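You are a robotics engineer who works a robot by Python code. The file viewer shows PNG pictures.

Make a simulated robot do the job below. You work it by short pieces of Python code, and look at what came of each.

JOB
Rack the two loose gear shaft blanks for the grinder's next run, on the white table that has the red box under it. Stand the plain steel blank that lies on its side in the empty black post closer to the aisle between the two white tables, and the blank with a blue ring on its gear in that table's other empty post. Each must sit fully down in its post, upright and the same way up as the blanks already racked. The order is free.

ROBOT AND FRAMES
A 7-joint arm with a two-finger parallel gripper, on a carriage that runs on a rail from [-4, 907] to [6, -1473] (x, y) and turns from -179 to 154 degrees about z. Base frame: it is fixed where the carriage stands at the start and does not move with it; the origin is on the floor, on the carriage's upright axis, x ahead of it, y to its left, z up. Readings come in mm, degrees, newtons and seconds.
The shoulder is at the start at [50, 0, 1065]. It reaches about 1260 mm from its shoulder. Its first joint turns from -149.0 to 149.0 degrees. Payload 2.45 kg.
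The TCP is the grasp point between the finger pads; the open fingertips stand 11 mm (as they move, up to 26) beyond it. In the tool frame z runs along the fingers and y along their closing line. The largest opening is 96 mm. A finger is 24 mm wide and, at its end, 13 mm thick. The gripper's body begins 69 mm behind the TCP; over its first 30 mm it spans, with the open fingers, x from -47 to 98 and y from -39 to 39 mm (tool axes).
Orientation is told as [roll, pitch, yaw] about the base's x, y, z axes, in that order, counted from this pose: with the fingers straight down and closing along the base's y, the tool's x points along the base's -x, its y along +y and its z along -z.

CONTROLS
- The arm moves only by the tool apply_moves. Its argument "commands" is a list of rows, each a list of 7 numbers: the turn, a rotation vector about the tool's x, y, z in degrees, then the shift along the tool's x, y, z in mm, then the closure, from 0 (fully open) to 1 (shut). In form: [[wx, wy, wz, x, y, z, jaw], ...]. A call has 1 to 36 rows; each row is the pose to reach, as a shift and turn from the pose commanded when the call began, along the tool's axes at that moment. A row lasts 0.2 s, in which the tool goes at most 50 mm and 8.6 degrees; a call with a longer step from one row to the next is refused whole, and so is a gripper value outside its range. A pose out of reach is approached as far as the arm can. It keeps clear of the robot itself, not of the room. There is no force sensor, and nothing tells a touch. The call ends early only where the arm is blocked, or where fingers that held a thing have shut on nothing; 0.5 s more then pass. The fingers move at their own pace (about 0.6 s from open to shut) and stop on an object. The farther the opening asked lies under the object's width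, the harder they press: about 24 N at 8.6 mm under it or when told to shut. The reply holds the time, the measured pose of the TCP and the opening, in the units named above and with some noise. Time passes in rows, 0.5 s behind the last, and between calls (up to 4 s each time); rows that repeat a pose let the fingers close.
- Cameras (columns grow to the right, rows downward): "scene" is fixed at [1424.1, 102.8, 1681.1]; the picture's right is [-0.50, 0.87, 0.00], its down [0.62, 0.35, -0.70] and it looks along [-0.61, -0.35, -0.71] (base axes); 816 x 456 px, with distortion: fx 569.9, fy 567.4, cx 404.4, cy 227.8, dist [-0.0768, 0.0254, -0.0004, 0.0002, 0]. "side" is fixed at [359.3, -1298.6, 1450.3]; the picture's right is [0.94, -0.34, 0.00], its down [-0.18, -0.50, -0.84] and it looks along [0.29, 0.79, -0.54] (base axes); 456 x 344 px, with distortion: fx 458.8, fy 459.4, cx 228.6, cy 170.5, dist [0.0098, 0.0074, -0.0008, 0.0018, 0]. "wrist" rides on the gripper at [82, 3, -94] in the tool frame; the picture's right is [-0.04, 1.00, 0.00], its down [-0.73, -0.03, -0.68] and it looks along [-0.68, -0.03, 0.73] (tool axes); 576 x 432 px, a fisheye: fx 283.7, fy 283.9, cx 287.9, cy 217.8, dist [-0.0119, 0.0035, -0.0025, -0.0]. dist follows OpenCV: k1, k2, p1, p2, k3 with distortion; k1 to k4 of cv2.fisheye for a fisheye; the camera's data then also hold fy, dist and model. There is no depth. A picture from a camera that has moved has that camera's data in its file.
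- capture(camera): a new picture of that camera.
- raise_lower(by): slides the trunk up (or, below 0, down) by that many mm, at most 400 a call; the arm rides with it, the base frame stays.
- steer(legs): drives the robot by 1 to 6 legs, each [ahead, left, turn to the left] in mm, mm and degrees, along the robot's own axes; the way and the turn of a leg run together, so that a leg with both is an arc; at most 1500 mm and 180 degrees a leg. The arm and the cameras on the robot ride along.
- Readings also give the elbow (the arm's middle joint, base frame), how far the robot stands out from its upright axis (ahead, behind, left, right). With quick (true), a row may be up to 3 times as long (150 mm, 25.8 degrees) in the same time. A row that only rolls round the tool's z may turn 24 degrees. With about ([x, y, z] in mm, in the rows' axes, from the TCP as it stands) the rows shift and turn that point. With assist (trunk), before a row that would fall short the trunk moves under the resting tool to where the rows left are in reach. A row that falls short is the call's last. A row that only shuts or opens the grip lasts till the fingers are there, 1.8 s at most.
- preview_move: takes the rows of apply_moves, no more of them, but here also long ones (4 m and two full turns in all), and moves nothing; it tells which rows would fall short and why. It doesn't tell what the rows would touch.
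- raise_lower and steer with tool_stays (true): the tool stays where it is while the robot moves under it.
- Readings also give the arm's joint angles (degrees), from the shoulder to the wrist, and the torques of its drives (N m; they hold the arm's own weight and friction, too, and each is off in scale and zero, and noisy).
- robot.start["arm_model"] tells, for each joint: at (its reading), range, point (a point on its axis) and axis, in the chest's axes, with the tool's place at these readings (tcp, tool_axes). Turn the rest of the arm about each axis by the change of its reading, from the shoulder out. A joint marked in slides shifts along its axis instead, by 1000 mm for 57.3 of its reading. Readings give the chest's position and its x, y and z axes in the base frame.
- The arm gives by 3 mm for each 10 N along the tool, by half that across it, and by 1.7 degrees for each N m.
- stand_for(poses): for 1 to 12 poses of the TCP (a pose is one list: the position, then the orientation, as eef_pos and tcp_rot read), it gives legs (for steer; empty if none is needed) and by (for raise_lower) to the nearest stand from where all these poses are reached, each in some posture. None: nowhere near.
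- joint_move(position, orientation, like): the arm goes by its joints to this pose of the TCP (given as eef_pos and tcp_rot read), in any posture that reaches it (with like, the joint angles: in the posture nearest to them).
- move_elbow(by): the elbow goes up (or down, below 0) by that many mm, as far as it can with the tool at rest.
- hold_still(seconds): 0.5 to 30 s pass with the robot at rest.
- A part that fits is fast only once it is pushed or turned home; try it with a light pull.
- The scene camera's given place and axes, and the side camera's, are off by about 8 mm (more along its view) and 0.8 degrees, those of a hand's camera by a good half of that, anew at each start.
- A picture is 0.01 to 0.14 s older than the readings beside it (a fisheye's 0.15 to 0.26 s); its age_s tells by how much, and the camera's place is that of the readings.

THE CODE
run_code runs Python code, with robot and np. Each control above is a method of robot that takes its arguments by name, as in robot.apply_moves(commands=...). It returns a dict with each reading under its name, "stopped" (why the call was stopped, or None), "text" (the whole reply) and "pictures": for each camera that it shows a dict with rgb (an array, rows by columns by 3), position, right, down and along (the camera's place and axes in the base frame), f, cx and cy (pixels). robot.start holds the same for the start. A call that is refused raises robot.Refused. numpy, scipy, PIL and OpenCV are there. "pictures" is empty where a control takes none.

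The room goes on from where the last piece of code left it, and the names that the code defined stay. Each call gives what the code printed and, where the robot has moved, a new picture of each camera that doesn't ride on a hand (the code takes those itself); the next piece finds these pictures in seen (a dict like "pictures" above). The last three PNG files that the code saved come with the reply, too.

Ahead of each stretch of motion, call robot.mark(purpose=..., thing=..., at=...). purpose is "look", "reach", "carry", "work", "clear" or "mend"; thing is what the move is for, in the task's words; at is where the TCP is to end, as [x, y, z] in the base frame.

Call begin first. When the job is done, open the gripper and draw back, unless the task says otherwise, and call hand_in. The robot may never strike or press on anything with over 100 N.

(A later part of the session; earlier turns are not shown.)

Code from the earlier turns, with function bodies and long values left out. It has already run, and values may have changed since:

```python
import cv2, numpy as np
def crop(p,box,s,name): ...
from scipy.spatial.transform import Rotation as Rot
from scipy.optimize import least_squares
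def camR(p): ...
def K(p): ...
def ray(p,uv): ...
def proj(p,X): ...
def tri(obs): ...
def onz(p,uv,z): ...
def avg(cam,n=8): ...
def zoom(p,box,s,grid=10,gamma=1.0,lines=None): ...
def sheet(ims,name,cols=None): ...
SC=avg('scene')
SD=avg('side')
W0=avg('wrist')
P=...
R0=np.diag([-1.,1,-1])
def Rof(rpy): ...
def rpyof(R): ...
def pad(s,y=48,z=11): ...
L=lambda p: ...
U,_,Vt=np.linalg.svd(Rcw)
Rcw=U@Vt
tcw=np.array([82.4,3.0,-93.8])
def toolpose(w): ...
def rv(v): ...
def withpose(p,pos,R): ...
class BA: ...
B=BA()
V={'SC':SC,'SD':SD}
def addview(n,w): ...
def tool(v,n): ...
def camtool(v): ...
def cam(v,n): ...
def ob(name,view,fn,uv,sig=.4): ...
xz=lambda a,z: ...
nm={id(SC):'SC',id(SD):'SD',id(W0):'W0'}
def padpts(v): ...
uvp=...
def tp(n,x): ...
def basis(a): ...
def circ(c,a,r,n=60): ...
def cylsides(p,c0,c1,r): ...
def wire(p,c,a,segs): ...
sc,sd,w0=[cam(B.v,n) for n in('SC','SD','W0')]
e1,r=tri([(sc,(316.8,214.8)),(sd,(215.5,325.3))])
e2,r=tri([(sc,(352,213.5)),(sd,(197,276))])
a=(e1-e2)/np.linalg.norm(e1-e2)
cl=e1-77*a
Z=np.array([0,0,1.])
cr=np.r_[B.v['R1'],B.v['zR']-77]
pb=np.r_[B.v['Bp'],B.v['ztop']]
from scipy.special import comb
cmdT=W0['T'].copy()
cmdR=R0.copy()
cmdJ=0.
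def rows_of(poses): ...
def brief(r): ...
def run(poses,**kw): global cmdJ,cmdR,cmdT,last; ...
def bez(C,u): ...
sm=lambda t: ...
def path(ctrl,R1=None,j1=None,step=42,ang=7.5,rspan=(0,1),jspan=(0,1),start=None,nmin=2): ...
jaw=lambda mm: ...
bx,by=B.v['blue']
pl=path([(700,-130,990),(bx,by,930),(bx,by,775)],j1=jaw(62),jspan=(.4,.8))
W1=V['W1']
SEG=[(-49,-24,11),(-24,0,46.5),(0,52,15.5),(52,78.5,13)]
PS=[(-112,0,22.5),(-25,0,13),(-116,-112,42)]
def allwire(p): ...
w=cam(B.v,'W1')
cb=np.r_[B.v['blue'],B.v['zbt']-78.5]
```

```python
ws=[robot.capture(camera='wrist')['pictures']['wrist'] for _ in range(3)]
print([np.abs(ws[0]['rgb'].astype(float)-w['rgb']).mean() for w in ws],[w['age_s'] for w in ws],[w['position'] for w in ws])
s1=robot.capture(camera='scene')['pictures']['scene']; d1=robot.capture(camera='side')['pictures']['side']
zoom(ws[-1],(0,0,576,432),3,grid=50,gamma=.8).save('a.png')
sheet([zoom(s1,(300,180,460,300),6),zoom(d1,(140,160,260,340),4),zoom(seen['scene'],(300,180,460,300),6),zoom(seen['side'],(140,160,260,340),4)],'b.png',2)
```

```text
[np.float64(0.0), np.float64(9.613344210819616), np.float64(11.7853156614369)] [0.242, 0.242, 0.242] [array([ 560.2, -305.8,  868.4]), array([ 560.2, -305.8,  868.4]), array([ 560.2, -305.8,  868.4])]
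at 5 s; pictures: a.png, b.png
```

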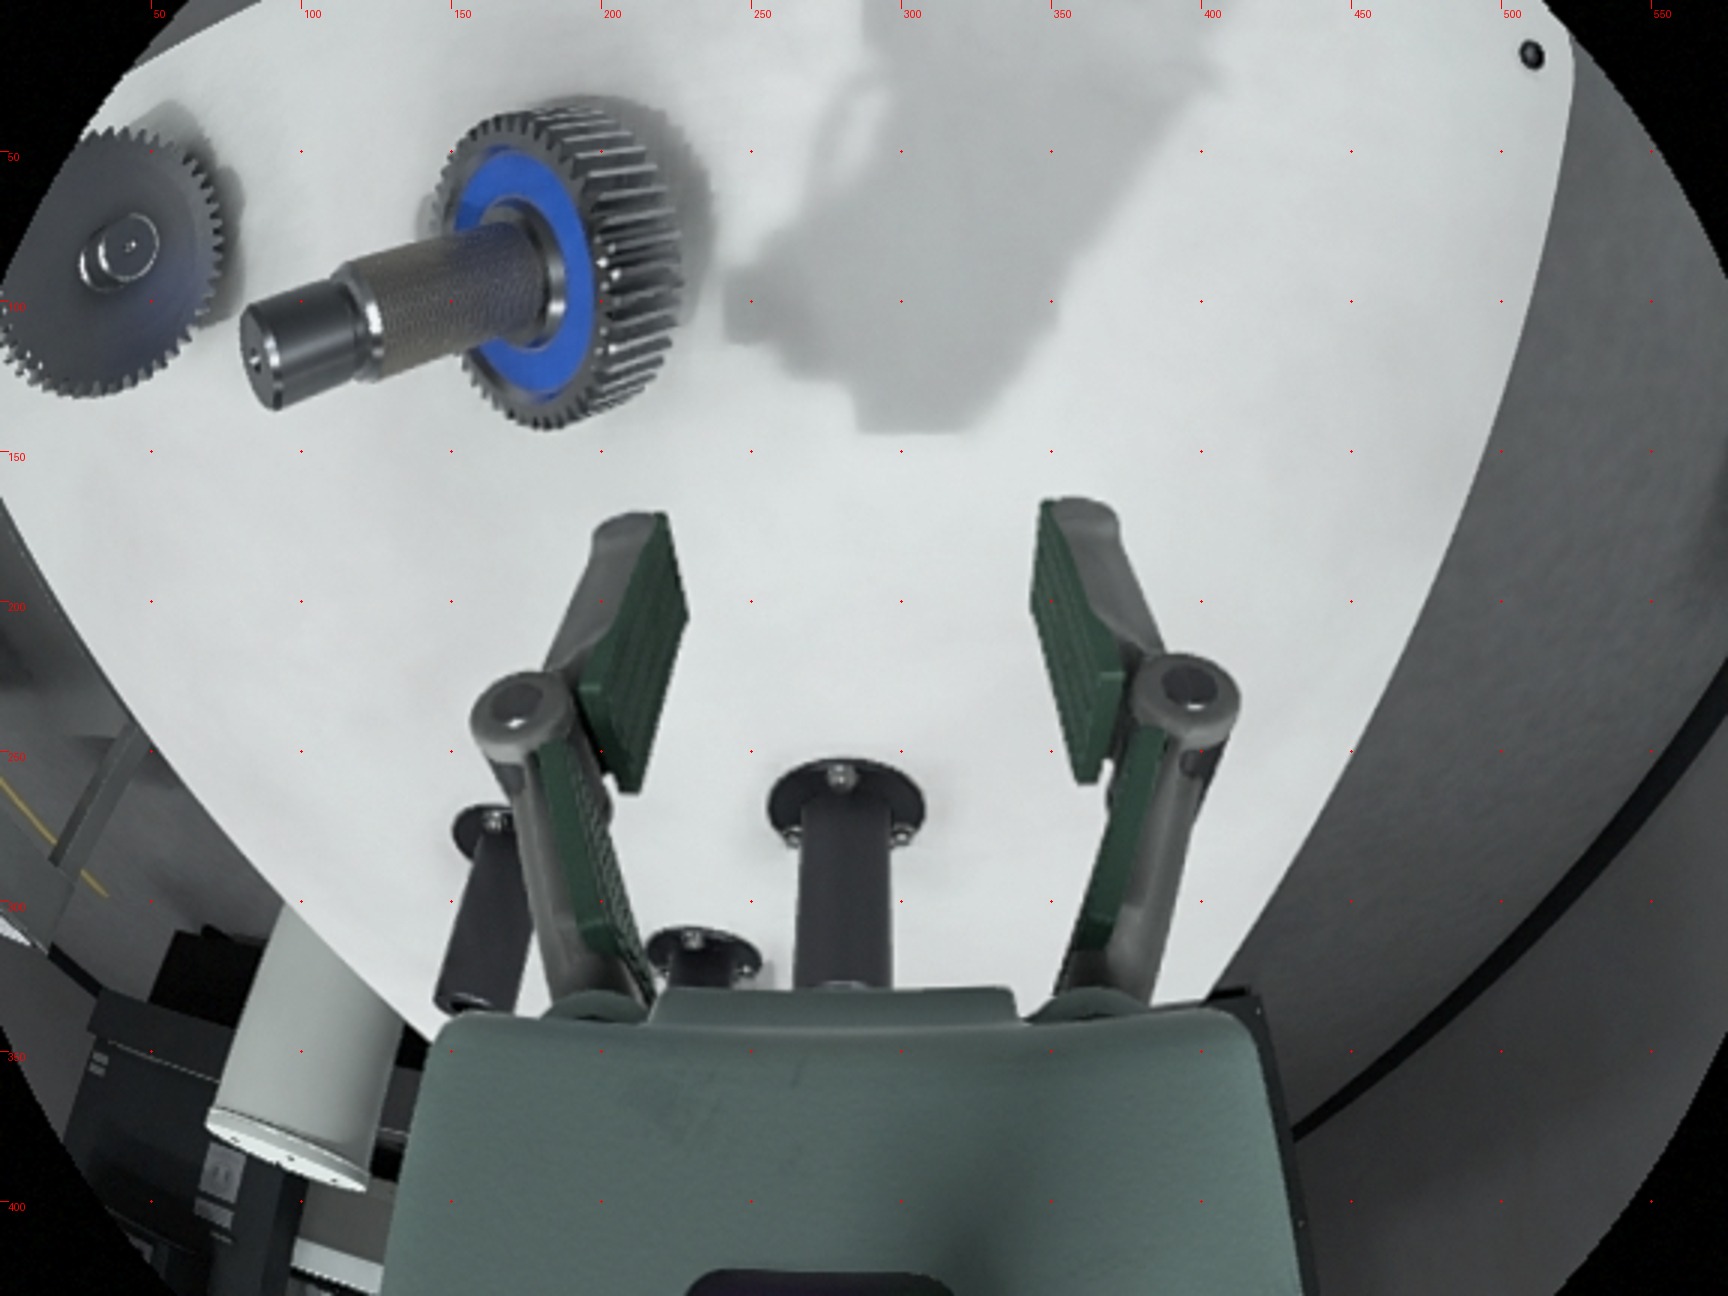

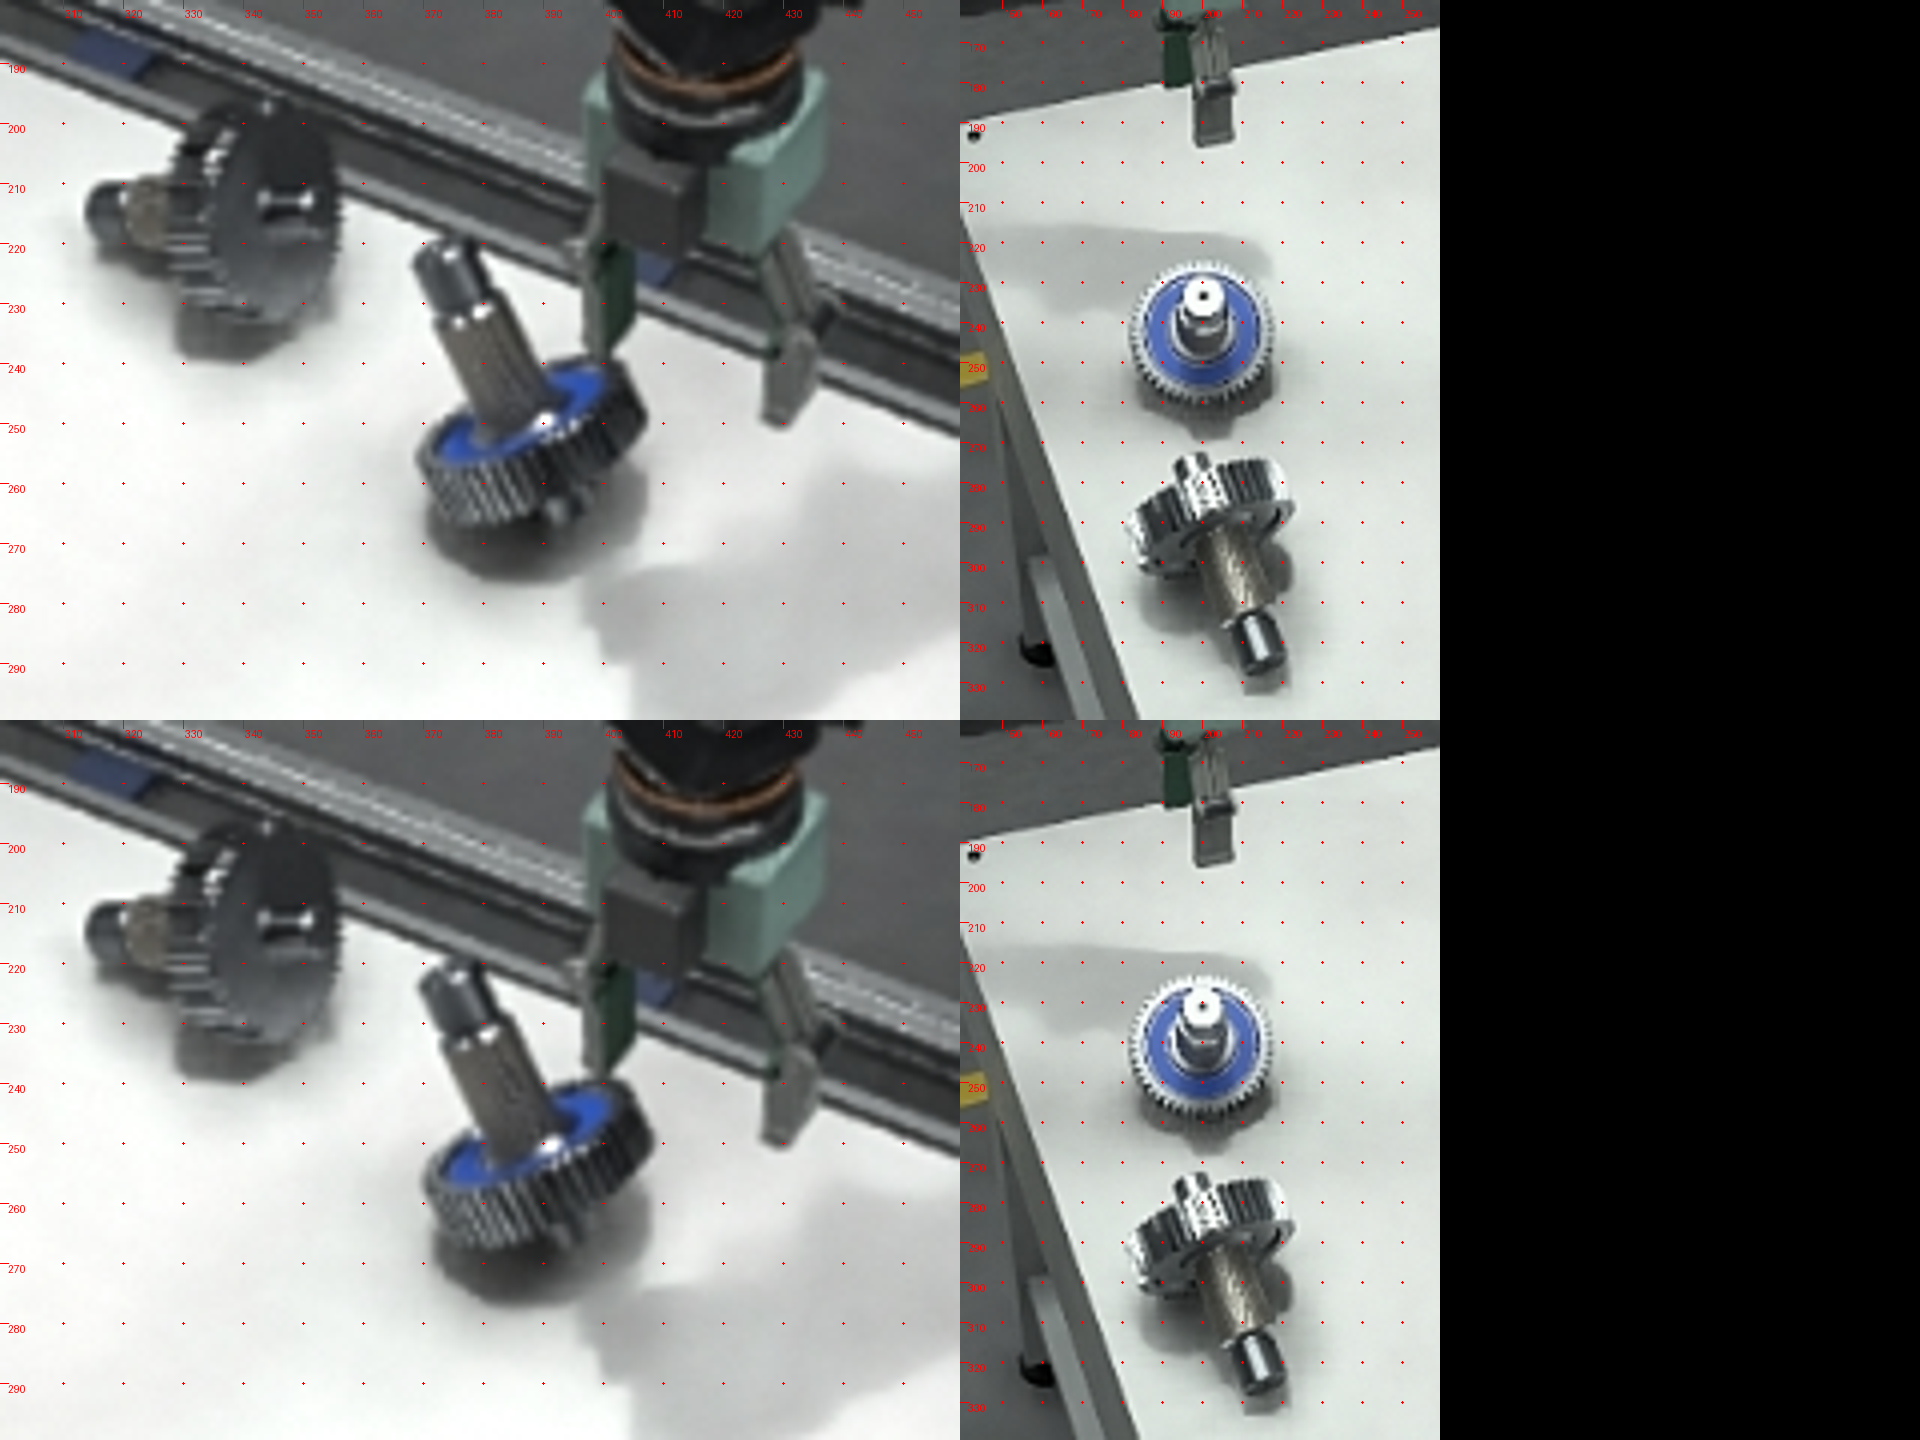

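```python
prevw=ws[-1]
ws=[robot.capture(camera='wrist')['pictures']['wrist'] for _ in range(6)]
def bluec(p):
    x=p['rgb'].astype(float); m=(x[...,2]>x[...,0]*1.8)&(x[...,2]>90); yy,xx=np.nonzero(m); return np.round([xx.mean(),yy.mean(),len(xx)],2)
print(bluec(prevw),[bluec(w) for w in ws],[w['rgb'].mean().round(1) for w in ws])
addview('W1',avg('wrist')); W1=V['W1']; print(W1['T'],rpyof(W1['R']))
addview('SC1',avg('scene')); addview('SD1',avg('side')); SC1=V['SC1']; SD1=V['SD1']
print(bluec(W1))
zoom(W1,(0,20,240,160),8,gamma=.7).save('a.png')
sheet([zoom(SC1,(360,205,445,285),10),zoom(SD1,(165,165,245,270),8),zoom(W1,(245,240,320,335),8,gamma=.6),zoom(W1,(135,255,265,345),7,gamma=.6)],'b.png',2)
sheet([zoom(W1,(170,160,250,280),8,gamma=.6),zoom(W1,(330,160,410,280),8,gamma=.6),zoom(W1,(490,0,530,40),10)],'c.png',3)
```

```text
[ 179.13   89.25 1480.  ] [array([ 178.89,   89.26, 1512.  ]), array([ 179.06,   89.37, 1491.  ]), array([ 179.15,   89.33, 1481.  ]), array([ 179.26,   89.34, 1456.  ]), array([ 178.97,   89.22, 1505.  ]), array([ 178.85,   89.06, 1520.  ])] [np.float64(124.7), np.float64(119.4), np.float64(118.2), np.float64(112.0), np.float64(123.0), np.float64(126.8)]
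[ 643.04400766 -308.75248133  774.99040066] [-0.06261508 -0.26842669  0.10376239]
[ 179.09   89.3  1489.  ]
at 5 s; pictures: a.png, b.png, c.png
```

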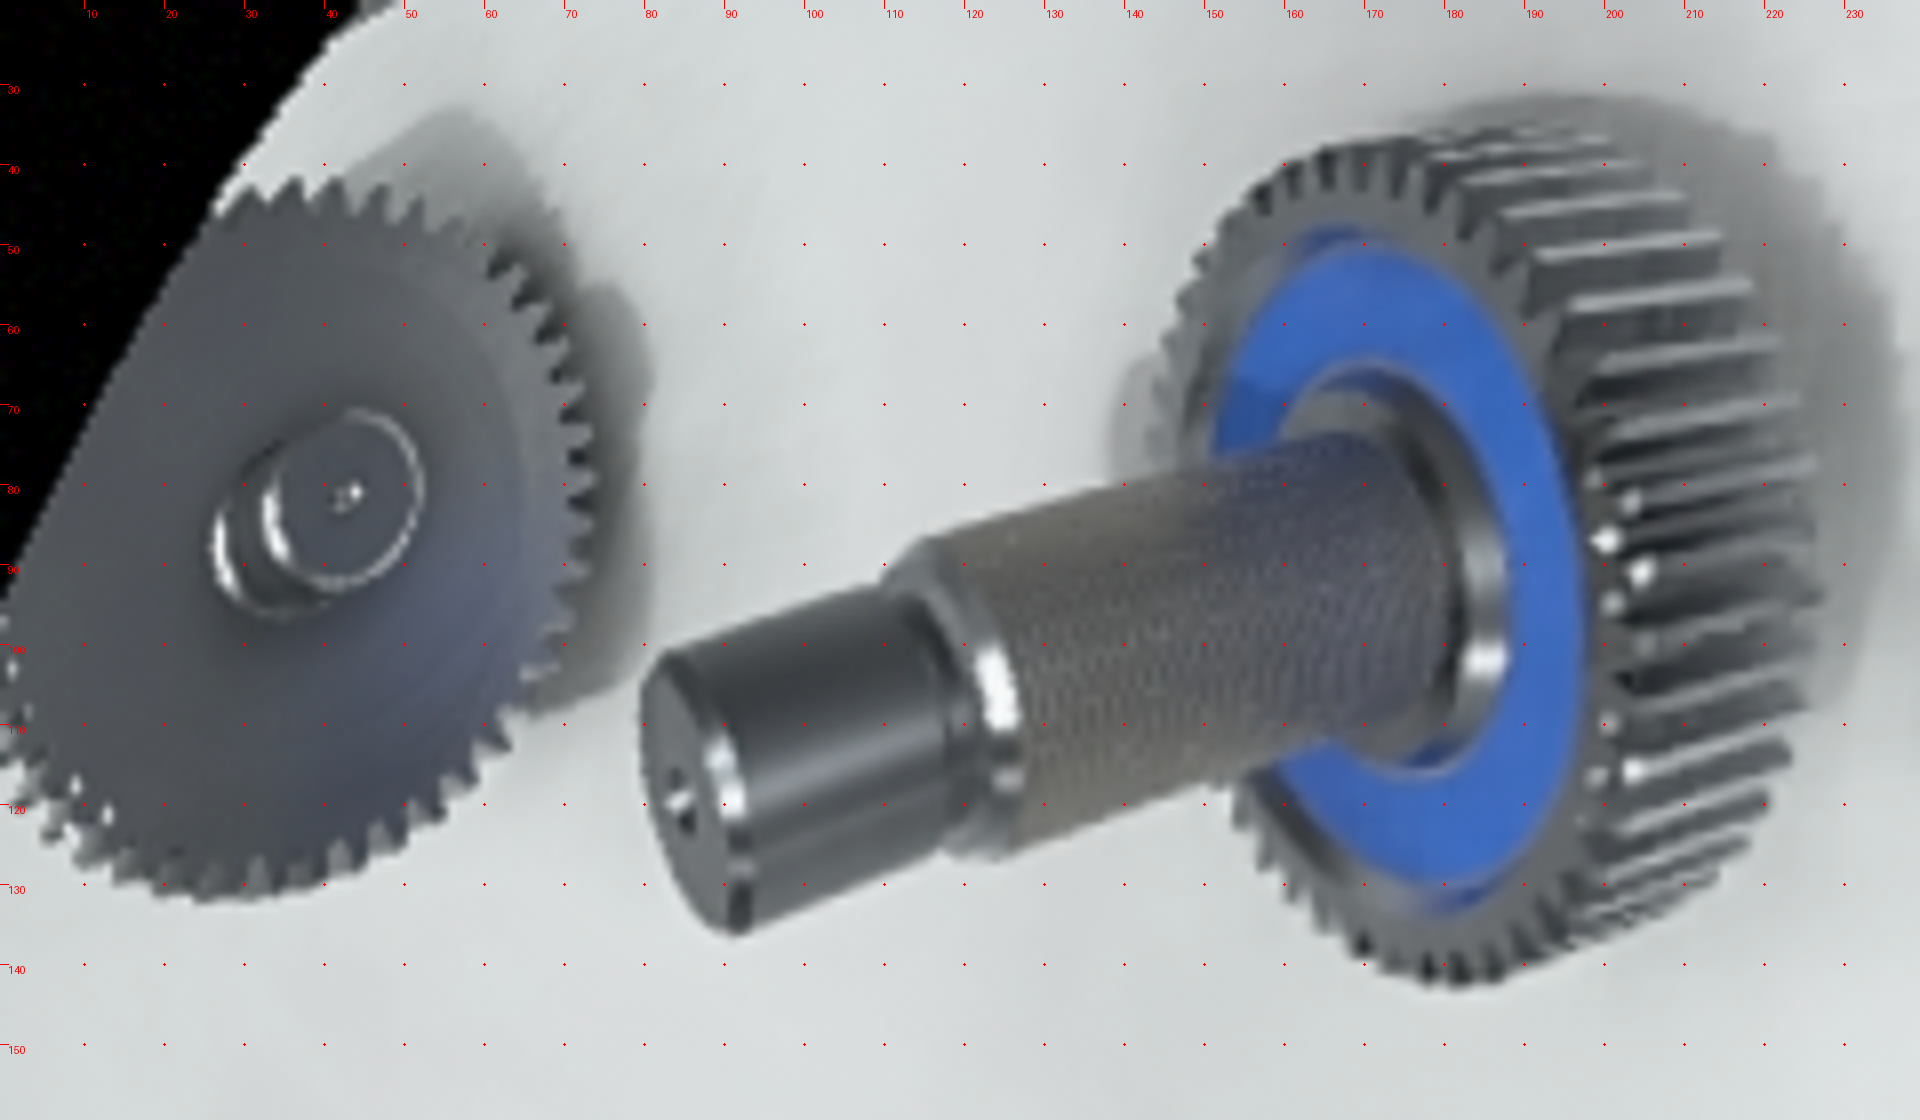

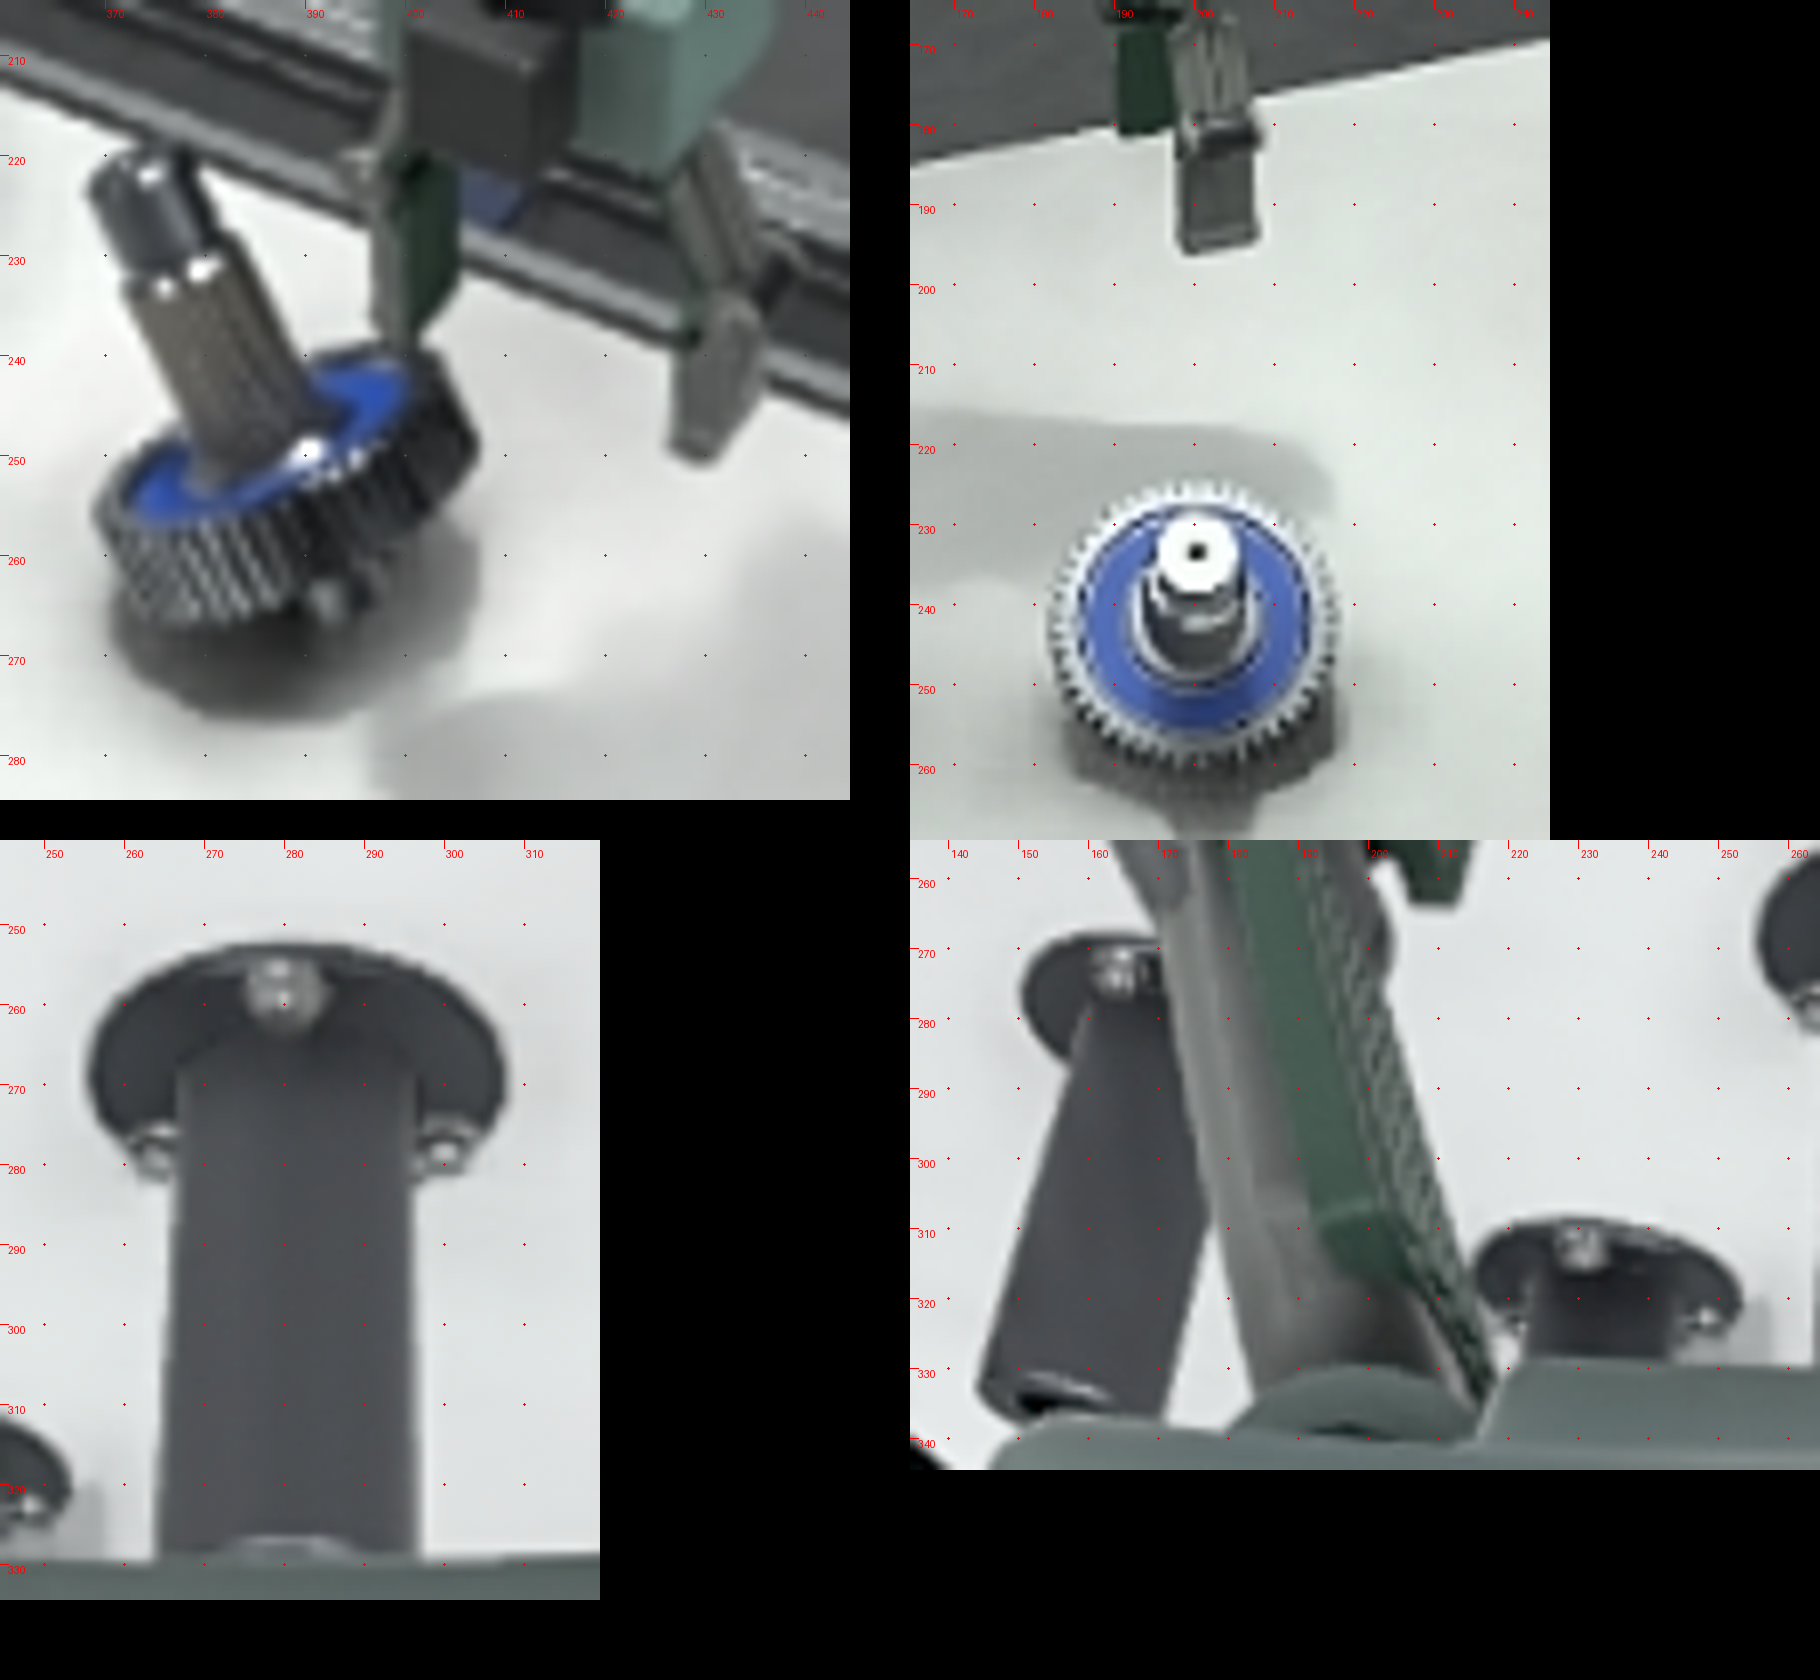

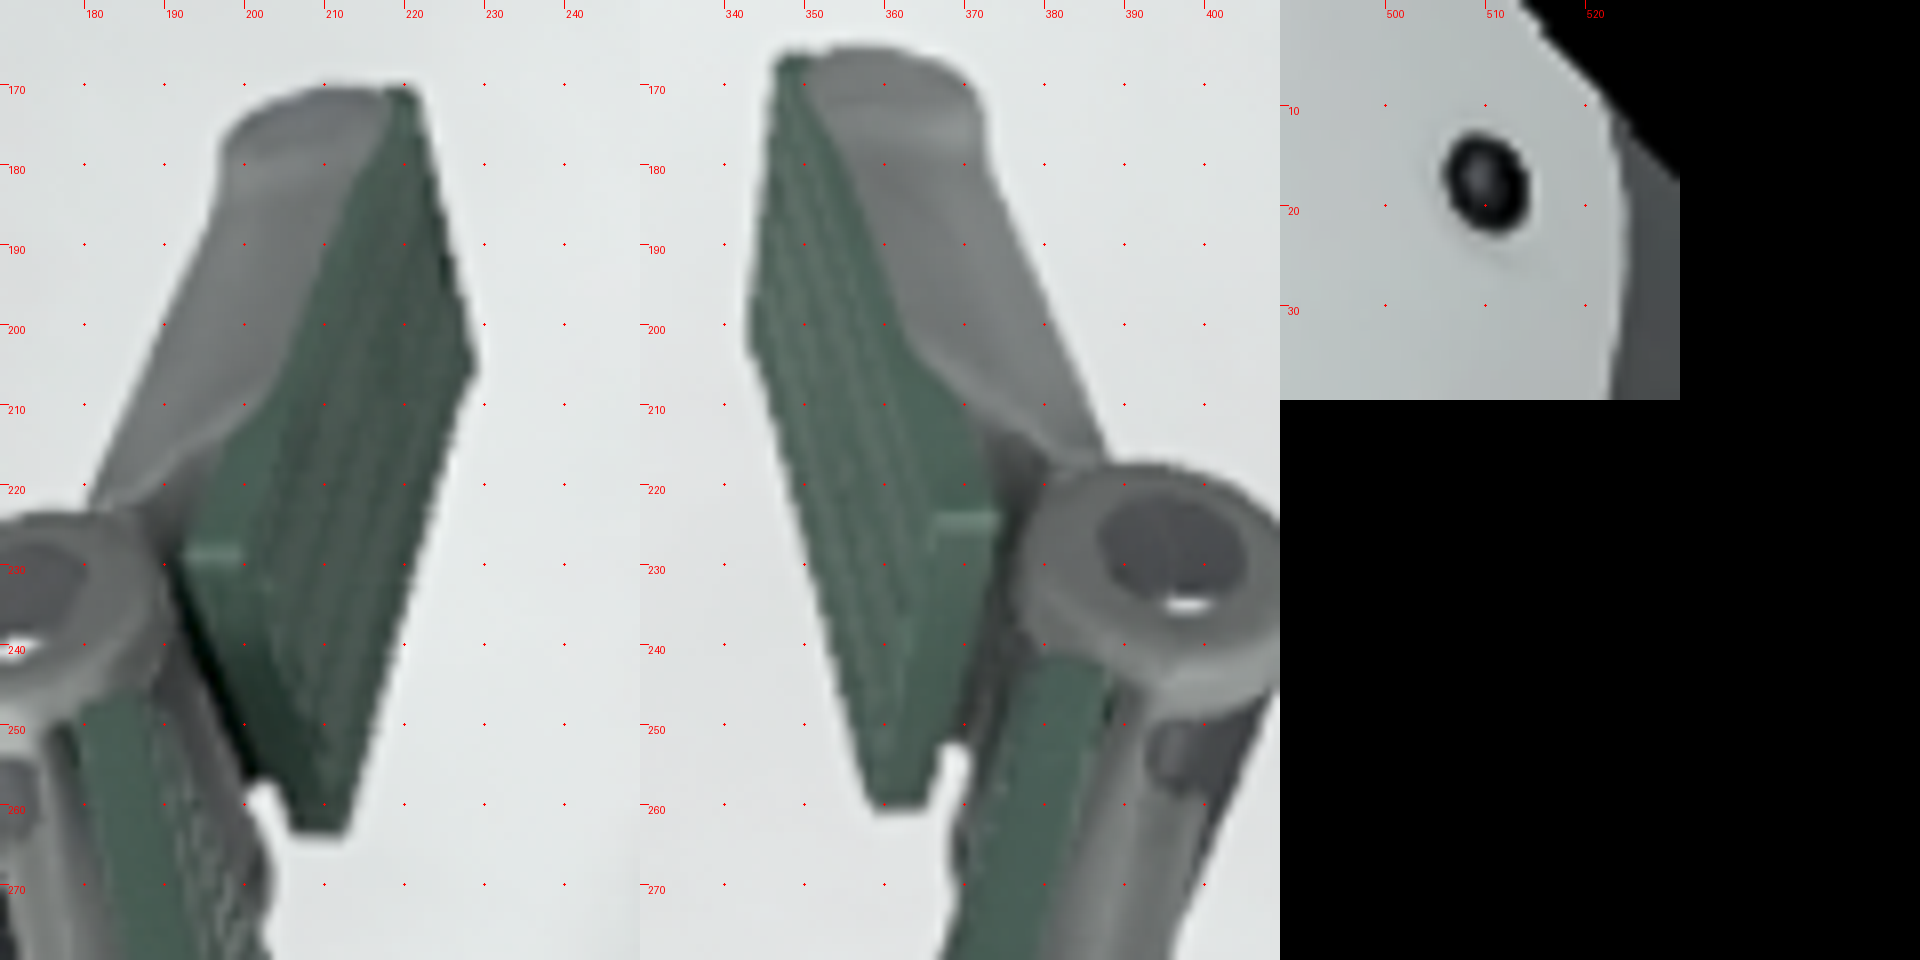

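```python
from scipy.ndimage import map_coordinates
def camrays(p,uv): return ray(p,np.atleast_2d(uv))@np.linalg.inv(camR(p).T)
def gdist(p,dc,c,a,s0,s1,r):
    d=dc@camR(p).T; o=p['position']-c; oa=o@a; da=d@a; op=o-oa*a; dp=d-np.outer(da,a)
    m=dp/da[:,None]; q0=op-oa*m
    s=np.clip(-(q0*m).sum(1)/(m*m).sum(1),s0,s1)
    return np.linalg.norm(q0+s[:,None]*m,axis=1)-r
EP={}
def edges(name,view,ofn,sfn,others=None,chan='gray',pol=1,rng=3.,minc=40,outmin=None,keep=None,sig=.35,n=60,bias=True,camf=None,M=None):
    M=M or B; camf=camf or (lambda v:cam(v,view))
    p=camf(M.v); c,a=ofn(M.v); s0,s1,r=sfn(M.v); x=V[view]['rgbf']
    I=x.mean(2) if chan=='gray' else -(x[...,2]-x[...,0])
    X=[circ(c+a*s0,a,r,n)[:-1]]
    if s1>s0: X+=[circ(c+a*s1,a,r,n)[:-1]]+[np.linspace(l[0],l[-1],20) for l in cylsides(p,c+a*s0,c+a*s1,r)]
    uv=proj(p,np.vstack(X)); uv=uv[(uv[:,0]>5)&(uv[:,1]>5)&(uv[:,0]<I.shape[1]-6)&(uv[:,1]<I.shape[0]-6)]
    key=name+'@'+view; M.res.pop(key,None); EP.pop(key,None)
    if len(uv)==0: return 0
    G=lambda u,seg=(s0,s1,r):gdist(p,camrays(p,u),c,a,*seg)
    def grad(u): return np.c_[G(u+[.1,0])-G(u-[.1,0]),G(u+[0,.1])-G(u-[0,.1])]/.2
    g=grad(uv); nn=g/np.linalg.norm(g,axis=1)[:,None]; ok=np.abs(G(uv))<.05
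    for seg in (others(M.v) if others else []): ok&=G(uv,seg)>1.5
    out=[]; t=np.arange(-rng-2,rng+2.01,.1)
    for u,nv in zip(uv[ok],nn[ok]):
        if keep and not keep(*u): continue
        q=u+np.outer(t,nv); f=map_coordinates(I,[q[:,1],q[:,0]],order=1,mode='nearest')
        from scipy.ndimage import gaussian_filter1d
        df=pol*gaussian_filter1d(f,5,order=1); i=20+np.argmax(df[20:-20])
        if i in(20,len(t)-21) or pol*(f[i+18]-f[i-18])<minc: continue
        if outmin and map_coordinates(x.mean(2),[[q[i+20,1]],[q[i+20,0]]],order=1)[0]<outmin: continue
        out.append(q[i])
    if len(out)<3: return 0
    out=np.array(out); dc=camrays(p,out); sc_=np.linalg.norm(grad(out),axis=1); EP[key]=out
    bn='b'+('W' if view[0]=='W' else view[:2]); sg=sig*max(1,np.sqrt(len(out)/15))
    M.res[key]=lambda v:(gdist(camf(v),dc,*ofn(v),*sfn(v))/sc_-(pol*v[bn][0] if bias else 0))/sg
    return len(out)
for k in('bW','bSC','bSD'): B.add(k,0,.3)
B.add('pd',[22.5,13,42,5],[2,2,3,2]) # post r, bore r, flange r, flange thickness
B.add('bd',[46.5,24,15.5,52,13,78.5,11,25,35.5,-3],[1,2,1,3,1,3,2,4,3,3])
def ax(t,az): t,az=np.radians([t,az]); return np.array([np.sin(t)*np.cos(az),np.sin(t)*np.sin(az),np.cos(t)])
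post=lambda n:(lambda v:(np.r_[v[n],v['ztop']],Z))
pseg=dict(body=lambda v:(v['zfl'][0]-v['ztop'][0],-.5,v['pd'][0]),fl=lambda v:(v['zfl'][0]-v['ztop'][0]-v['pd'][3],v['zfl'][0]-v['ztop'][0],v['pd'][2]),bore=lambda v:(0,0,v['pd'][1]))
def postedges(n,view,bore=True,keep=None,outmin=150,rng=3.):
    return (edges(n+'body',view,post(n),pseg['body'],lambda v:[pseg['fl'](v)],outmin=outmin,minc=70,keep=keep,rng=rng),
     edges(n+'fl',view,post(n),pseg['fl'],lambda v:[pseg['body'](v)],outmin=outmin,minc=90,keep=keep,rng=rng),
     edges(n+'bore',view,post(n),pseg['bore'],minc=25,rng=1.5,n=30,keep=keep) if bore else 0)
ob('corner','W1',xz('corner','zt'),(510.1,17.9),.5)
for n in('A','Bp'):
    for vw in('SC','SD','W0'): print(n,vw,postedges(n,vw,bore=vw!='SD'))
print(postedges('Bp','W1',False,keep=lambda u,v:v<326),postedges('A','W1',False,keep=lambda u,v:(u<168 and v<333) or 311<v<335))
for k in list(B.res):
    if k.startswith(('Abase','Bbase')): del B.res[k]
# blanks: centre of gear top face, tilt, azimuth
blank=lambda n:(lambda v:(v[n][:3],ax(*v[n][3:])))
bs=dict(gear=lambda v:(-v['bd'][1],0,v['bd'][0]),kn=lambda v:(0,v['bd'][3]-1.5,v['bd'][2]),end=lambda v:(v['bd'][3],v['bd'][5]-.7,v['bd'][4]),stub=lambda v:(-v['bd'][1]-v['bd'][7]+.7,-v['bd'][1],v['bd'][6]),ring=lambda v:(v['bd'][9],v['bd'][9],v['bd'][8]))
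segs=lambda v,ex=None:[bs[k](v) for k in('gear','kn','end','stub') if k!=ex]
axp=lambda n,sf:(lambda v:v[n][:3]+ax(*v[n][3:])*sf(v))
top=lambda v:v['bd'][5]; bot=lambda v:-v['bd'][1]-v['bd'][7]
w1,sc,sd=[cam(B.v,n) for n in('W1','SC','SD')]
t1,r=tri([(w1,(84.7,119.7)),(sd,(200.4,233.5)),(sc,(373,221.5))]); t0,r2=tri([(w1,(174,90)),(sd,(200.1,242.2)),(sc,(386.3,248.5))]); print(t1,r,t0,r2)
d=(t1-t0)/np.linalg.norm(t1-t0)
B.add('b1',np.r_[t1-78.5*d,np.degrees(np.arccos(d[2])),np.degrees(np.arctan2(d[1],d[0]))]); B.add('p1',np.r_[cl,114,-86])
ob('b1top','W1',axp('b1',top),(84.7,119.7));ob('b1top','SD1',axp('b1',top),(200.4,233.5),.25);ob('b1top','SC1',axp('b1',top),(373,221.5),1)
ob('b1ring','SD1',axp('b1',lambda v:-1.5),(200.1,242.2),.3)
ob('p1bot','W1',axp('p1',bot),(42.8,81.5));ob('p1bot','SC',axp('p1',bot),(353,213.7),1);ob('p1top','SD',axp('p1',top),(215.7,325.5),.6);ob('p1top','SC',axp('p1',top),(316.8,214.8),.7);ob('p1bot','SD',axp('p1',bot),(196.7,274.5),.7)
ob('p1root','W1',axp('p1',lambda v:-v['bd'][1]),(36.3,85.2),1.2)
B.res['rack']=lambda v:(v['zR']-v['ztop']-v['bd'][1]-v['bd'][5])/1.
B.res['stand']=lambda v:(v['zbt']-(v['zfl']-v['pd'][3])-v['bd'][1]-v['bd'][5]-v['bd'][7])/.5
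B.res['zt']=lambda v:(v['zt']-.5-(v['zfl']-v['pd'][3]))/1.
B.solve()
def blankedges(n,view,which=('kn','end'),keep=None,outmin=150,**kw):
    return [edges(n+k,view,blank(n),bs[k],lambda v,k=k:segs(v,k),outmin=outmin,minc=50,keep=keep,sig=.8 if k=='gear' else .4,**kw) for k in which]
for it in range(2):
    print(blankedges('b1','W1',('kn','end','gear')),blankedges('b1','SC1',('kn','end','gear')),blankedges('p1','W1',('gear',)),blankedges('p1','SC',('kn','end','gear'),outmin=190),blankedges('p1','SD',('kn','end','gear','stub'),outmin=190,rng=2))
    print(B.solve())
B.show(); B.rms()
def dots(view): return [q for k,e in EP.items() if k.endswith('@'+view) for q in e]
def bw(view,*ns): return sum([wire(cam(B.v,view),*blank(n)(B.v),segs(B.v)) for n in ns],[])
zoom(W1,(0,20,240,160),8,gamma=.7,lines=bw('W1','b1','p1')+dots('W1')).save('a.png')
sheet([zoom(SC1,(305,190,415,285),9,gamma=.7,lines=bw('SC1','b1','p1')+dots('SC')+dots('SC1')),zoom(SD1,(165,215,245,335),9,lines=bw('SD1','b1','p1')+dots('SD'))],'b.png')
```

```text
A SC (53, 76, 30)
A SD (31, 37, 0)
A W0 (62, 85, 18)
Bp SC (52, 83, 30)
Bp SD (37, 54, 0)
Bp W0 (58, 89, 30)
(24, 88, 0) (29, 41, 0)
[ 604.54072573 -448.60702307  712.9575295 ] [array([0.8, 0.6]), array([-0.1,  0.1]), array([ 0. , -0.3])] [ 614.85889929 -404.92700302  646.74692094] [array([-2.2,  1.1]), array([-0.2, -0. ]), array([0.6, 0.5])]
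[28, 63, 56] [37, 37, 62] [41] [9, 41, 12] [0, 0, 14, 14]
101.79010622412714
[28, 62, 55] [35, 37, 63] [41] [8, 41, 12] [0, 3, 15, 14]
104.12115134271959
cSC [-2.3   1.56  2.47  0.47  0.31  0.22] +- [1.93 2.11 2.16 0.1  0.09 0.08]
cSD [-3.29  0.75  2.3   0.35  0.62  0.06] +- [2.51 3.21 2.3  0.14 0.1  0.09]
cW [ 2.6  -0.84 -6.94  0.13 -0.2  -0.06] +- [0.26 0.42 0.98 0.08 0.08 0.07]
dW0 [-0.12 -0.01 -0.05 -0.01  0.   -0.02] +- [0.3  0.29 0.29 0.04 0.04 0.04]
A [ 959.05 -533.06] +- [1.15 0.77]
Bp [ 918.18 -328.6 ] +- [0.95 0.56]
blue [ 643.38 -310.16] +- [0.9 0.7]
R1 [1092.71 -440.1 ] +- [1.42 1.17]
R2 [1235.63 -532.53] +- [1.7  1.53]
ztop [714.61] +- [0.94]
zfl [605.17] +- [1.1]
zbt [729.3] +- [1.02]
zbr [648.25] +- [1.58]
zR [815.81] +- [1.16]
corner [528.15 -69.48] +- [0.88 0.83]
zt [602.16] +- [1.17]
pad [11.41 42.35 48.48 10.78] +- [0.17 0.41 0.35 0.5 ]
dW1 [ 0.12  0.01  0.06  0.   -0.01  0.01] +- [0.3  0.29 0.29 0.04 0.04 0.04]
bW [-0.12] +- [0.08]
bSC [-0.1] +- [0.07]
bSD [-0.13] +- [0.07]
pd [23.23 13.75 42.27  3.96] +- [0.16 0.21 0.19 0.51]
bd [47.53 22.11 16.51 51.15 13.64 79.29 10.71 26.53 35.5  -3.  ] +- [0.23 0.88 0.13 0.62 0.13 0.57 0.36 0.96 3.   3.  ]
b1 [ 614.92 -406.69  647.51   33.62 -104.81] +- [0.8  0.62 1.17 0.36 0.37]
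p1 [ 569.91 -577.19  645.86  113.16  -87.05] +- [0.94 1.02 1.18 0.4  0.32]
{'blueTop@SC': 0.23, 'blueTop@SD': 0.49, 'blueTop@W0': 0.47, 'blueRing@SC': 0.64, 'blueRing@SD': 0.21, 'blueRing@W0': 0.63, 'Atop@SC': 0.21, 'Atop@SD': 0.09, 'Atop@W0': 0.6, 'Btop@SC': 0.22, 'Btop@SD': 0.36, 'Btop@W0': 0.4, 'corner@SC': 0.15, 'corner@SD': 0.49, 'R1top@SC': 0.48, 'R1top@SD': 0.4, 'R1top@W0': 1.61, 'R2top@SC': 0.7, 'R2top@SD': 0.3, 'R2top@W0': 1.26, 'R1base@SC': 0.5, 'pads': 1.44, 'tipfar@SD': 0.57, 'tipnear@SD': 0.15, 'tipL@SC': 0.53, 'tipR@SC': 0.45, 'corner@W1': 0.24, 'Abody@SC': 0.2, 'Afl@SC': 0.19, 'Abore@SC': 0.28, 'Abody@SD': 0.27, 'Afl@SD': 0.24, 'Abody@W0': 0.16, 'Afl@W0': 0.13, 'Abore@W0': 0.63, 'Bpbody@SC': 0.23, 'Bpfl@SC': 0.35, 'Bpbore@SC': 0.24, 'Bpbody@SD': 0.2, 'Bpfl@SD': 0.19, 'Bpbody@W0': 0.18, 'Bpfl@W0': 0.12, 'Bpbore@W0': 0.31, 'Bpbody@W1': 0.43, 'Bpfl@W1': 0.28, 'Abody@W1': 0.21, 'Afl@W1': 0.16, 'b1top@W1': 0.06, 'b1top@SD1': 0.23, 'b1top@SC1': 0.39, 'b1ring@SD1': 0.45, 'p1bot@W1': 0.38, 'p1bot@SC': 0.79, 'p1top@SD': 0.77, 'p1top@SC': 0.1, 'p1bot@SD': 0.37, 'p1root@W1': 0.37, 'rack': 0.2, 'stand': 0.31, 'zt': 0.45, 'b1kn@W1': 0.4, 'b1end@W1': 0.39, 'b1gear@W1': 0.34, 'b1kn@SC1': 0.27, 'b1end@SC1': 0.36, 'b1gear@SC1': 0.4, 'p1gear@W1': 0.56, 'p1kn@SC': 0.32, 'p1end@SC': 0.27, 'p1gear@SC': 1.48, 'p1end@SD': 0.26, 'p1gear@SD': 1.07, 'p1stub@SD': 0.46}
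at 5 s; pictures: a.png, b.png
```

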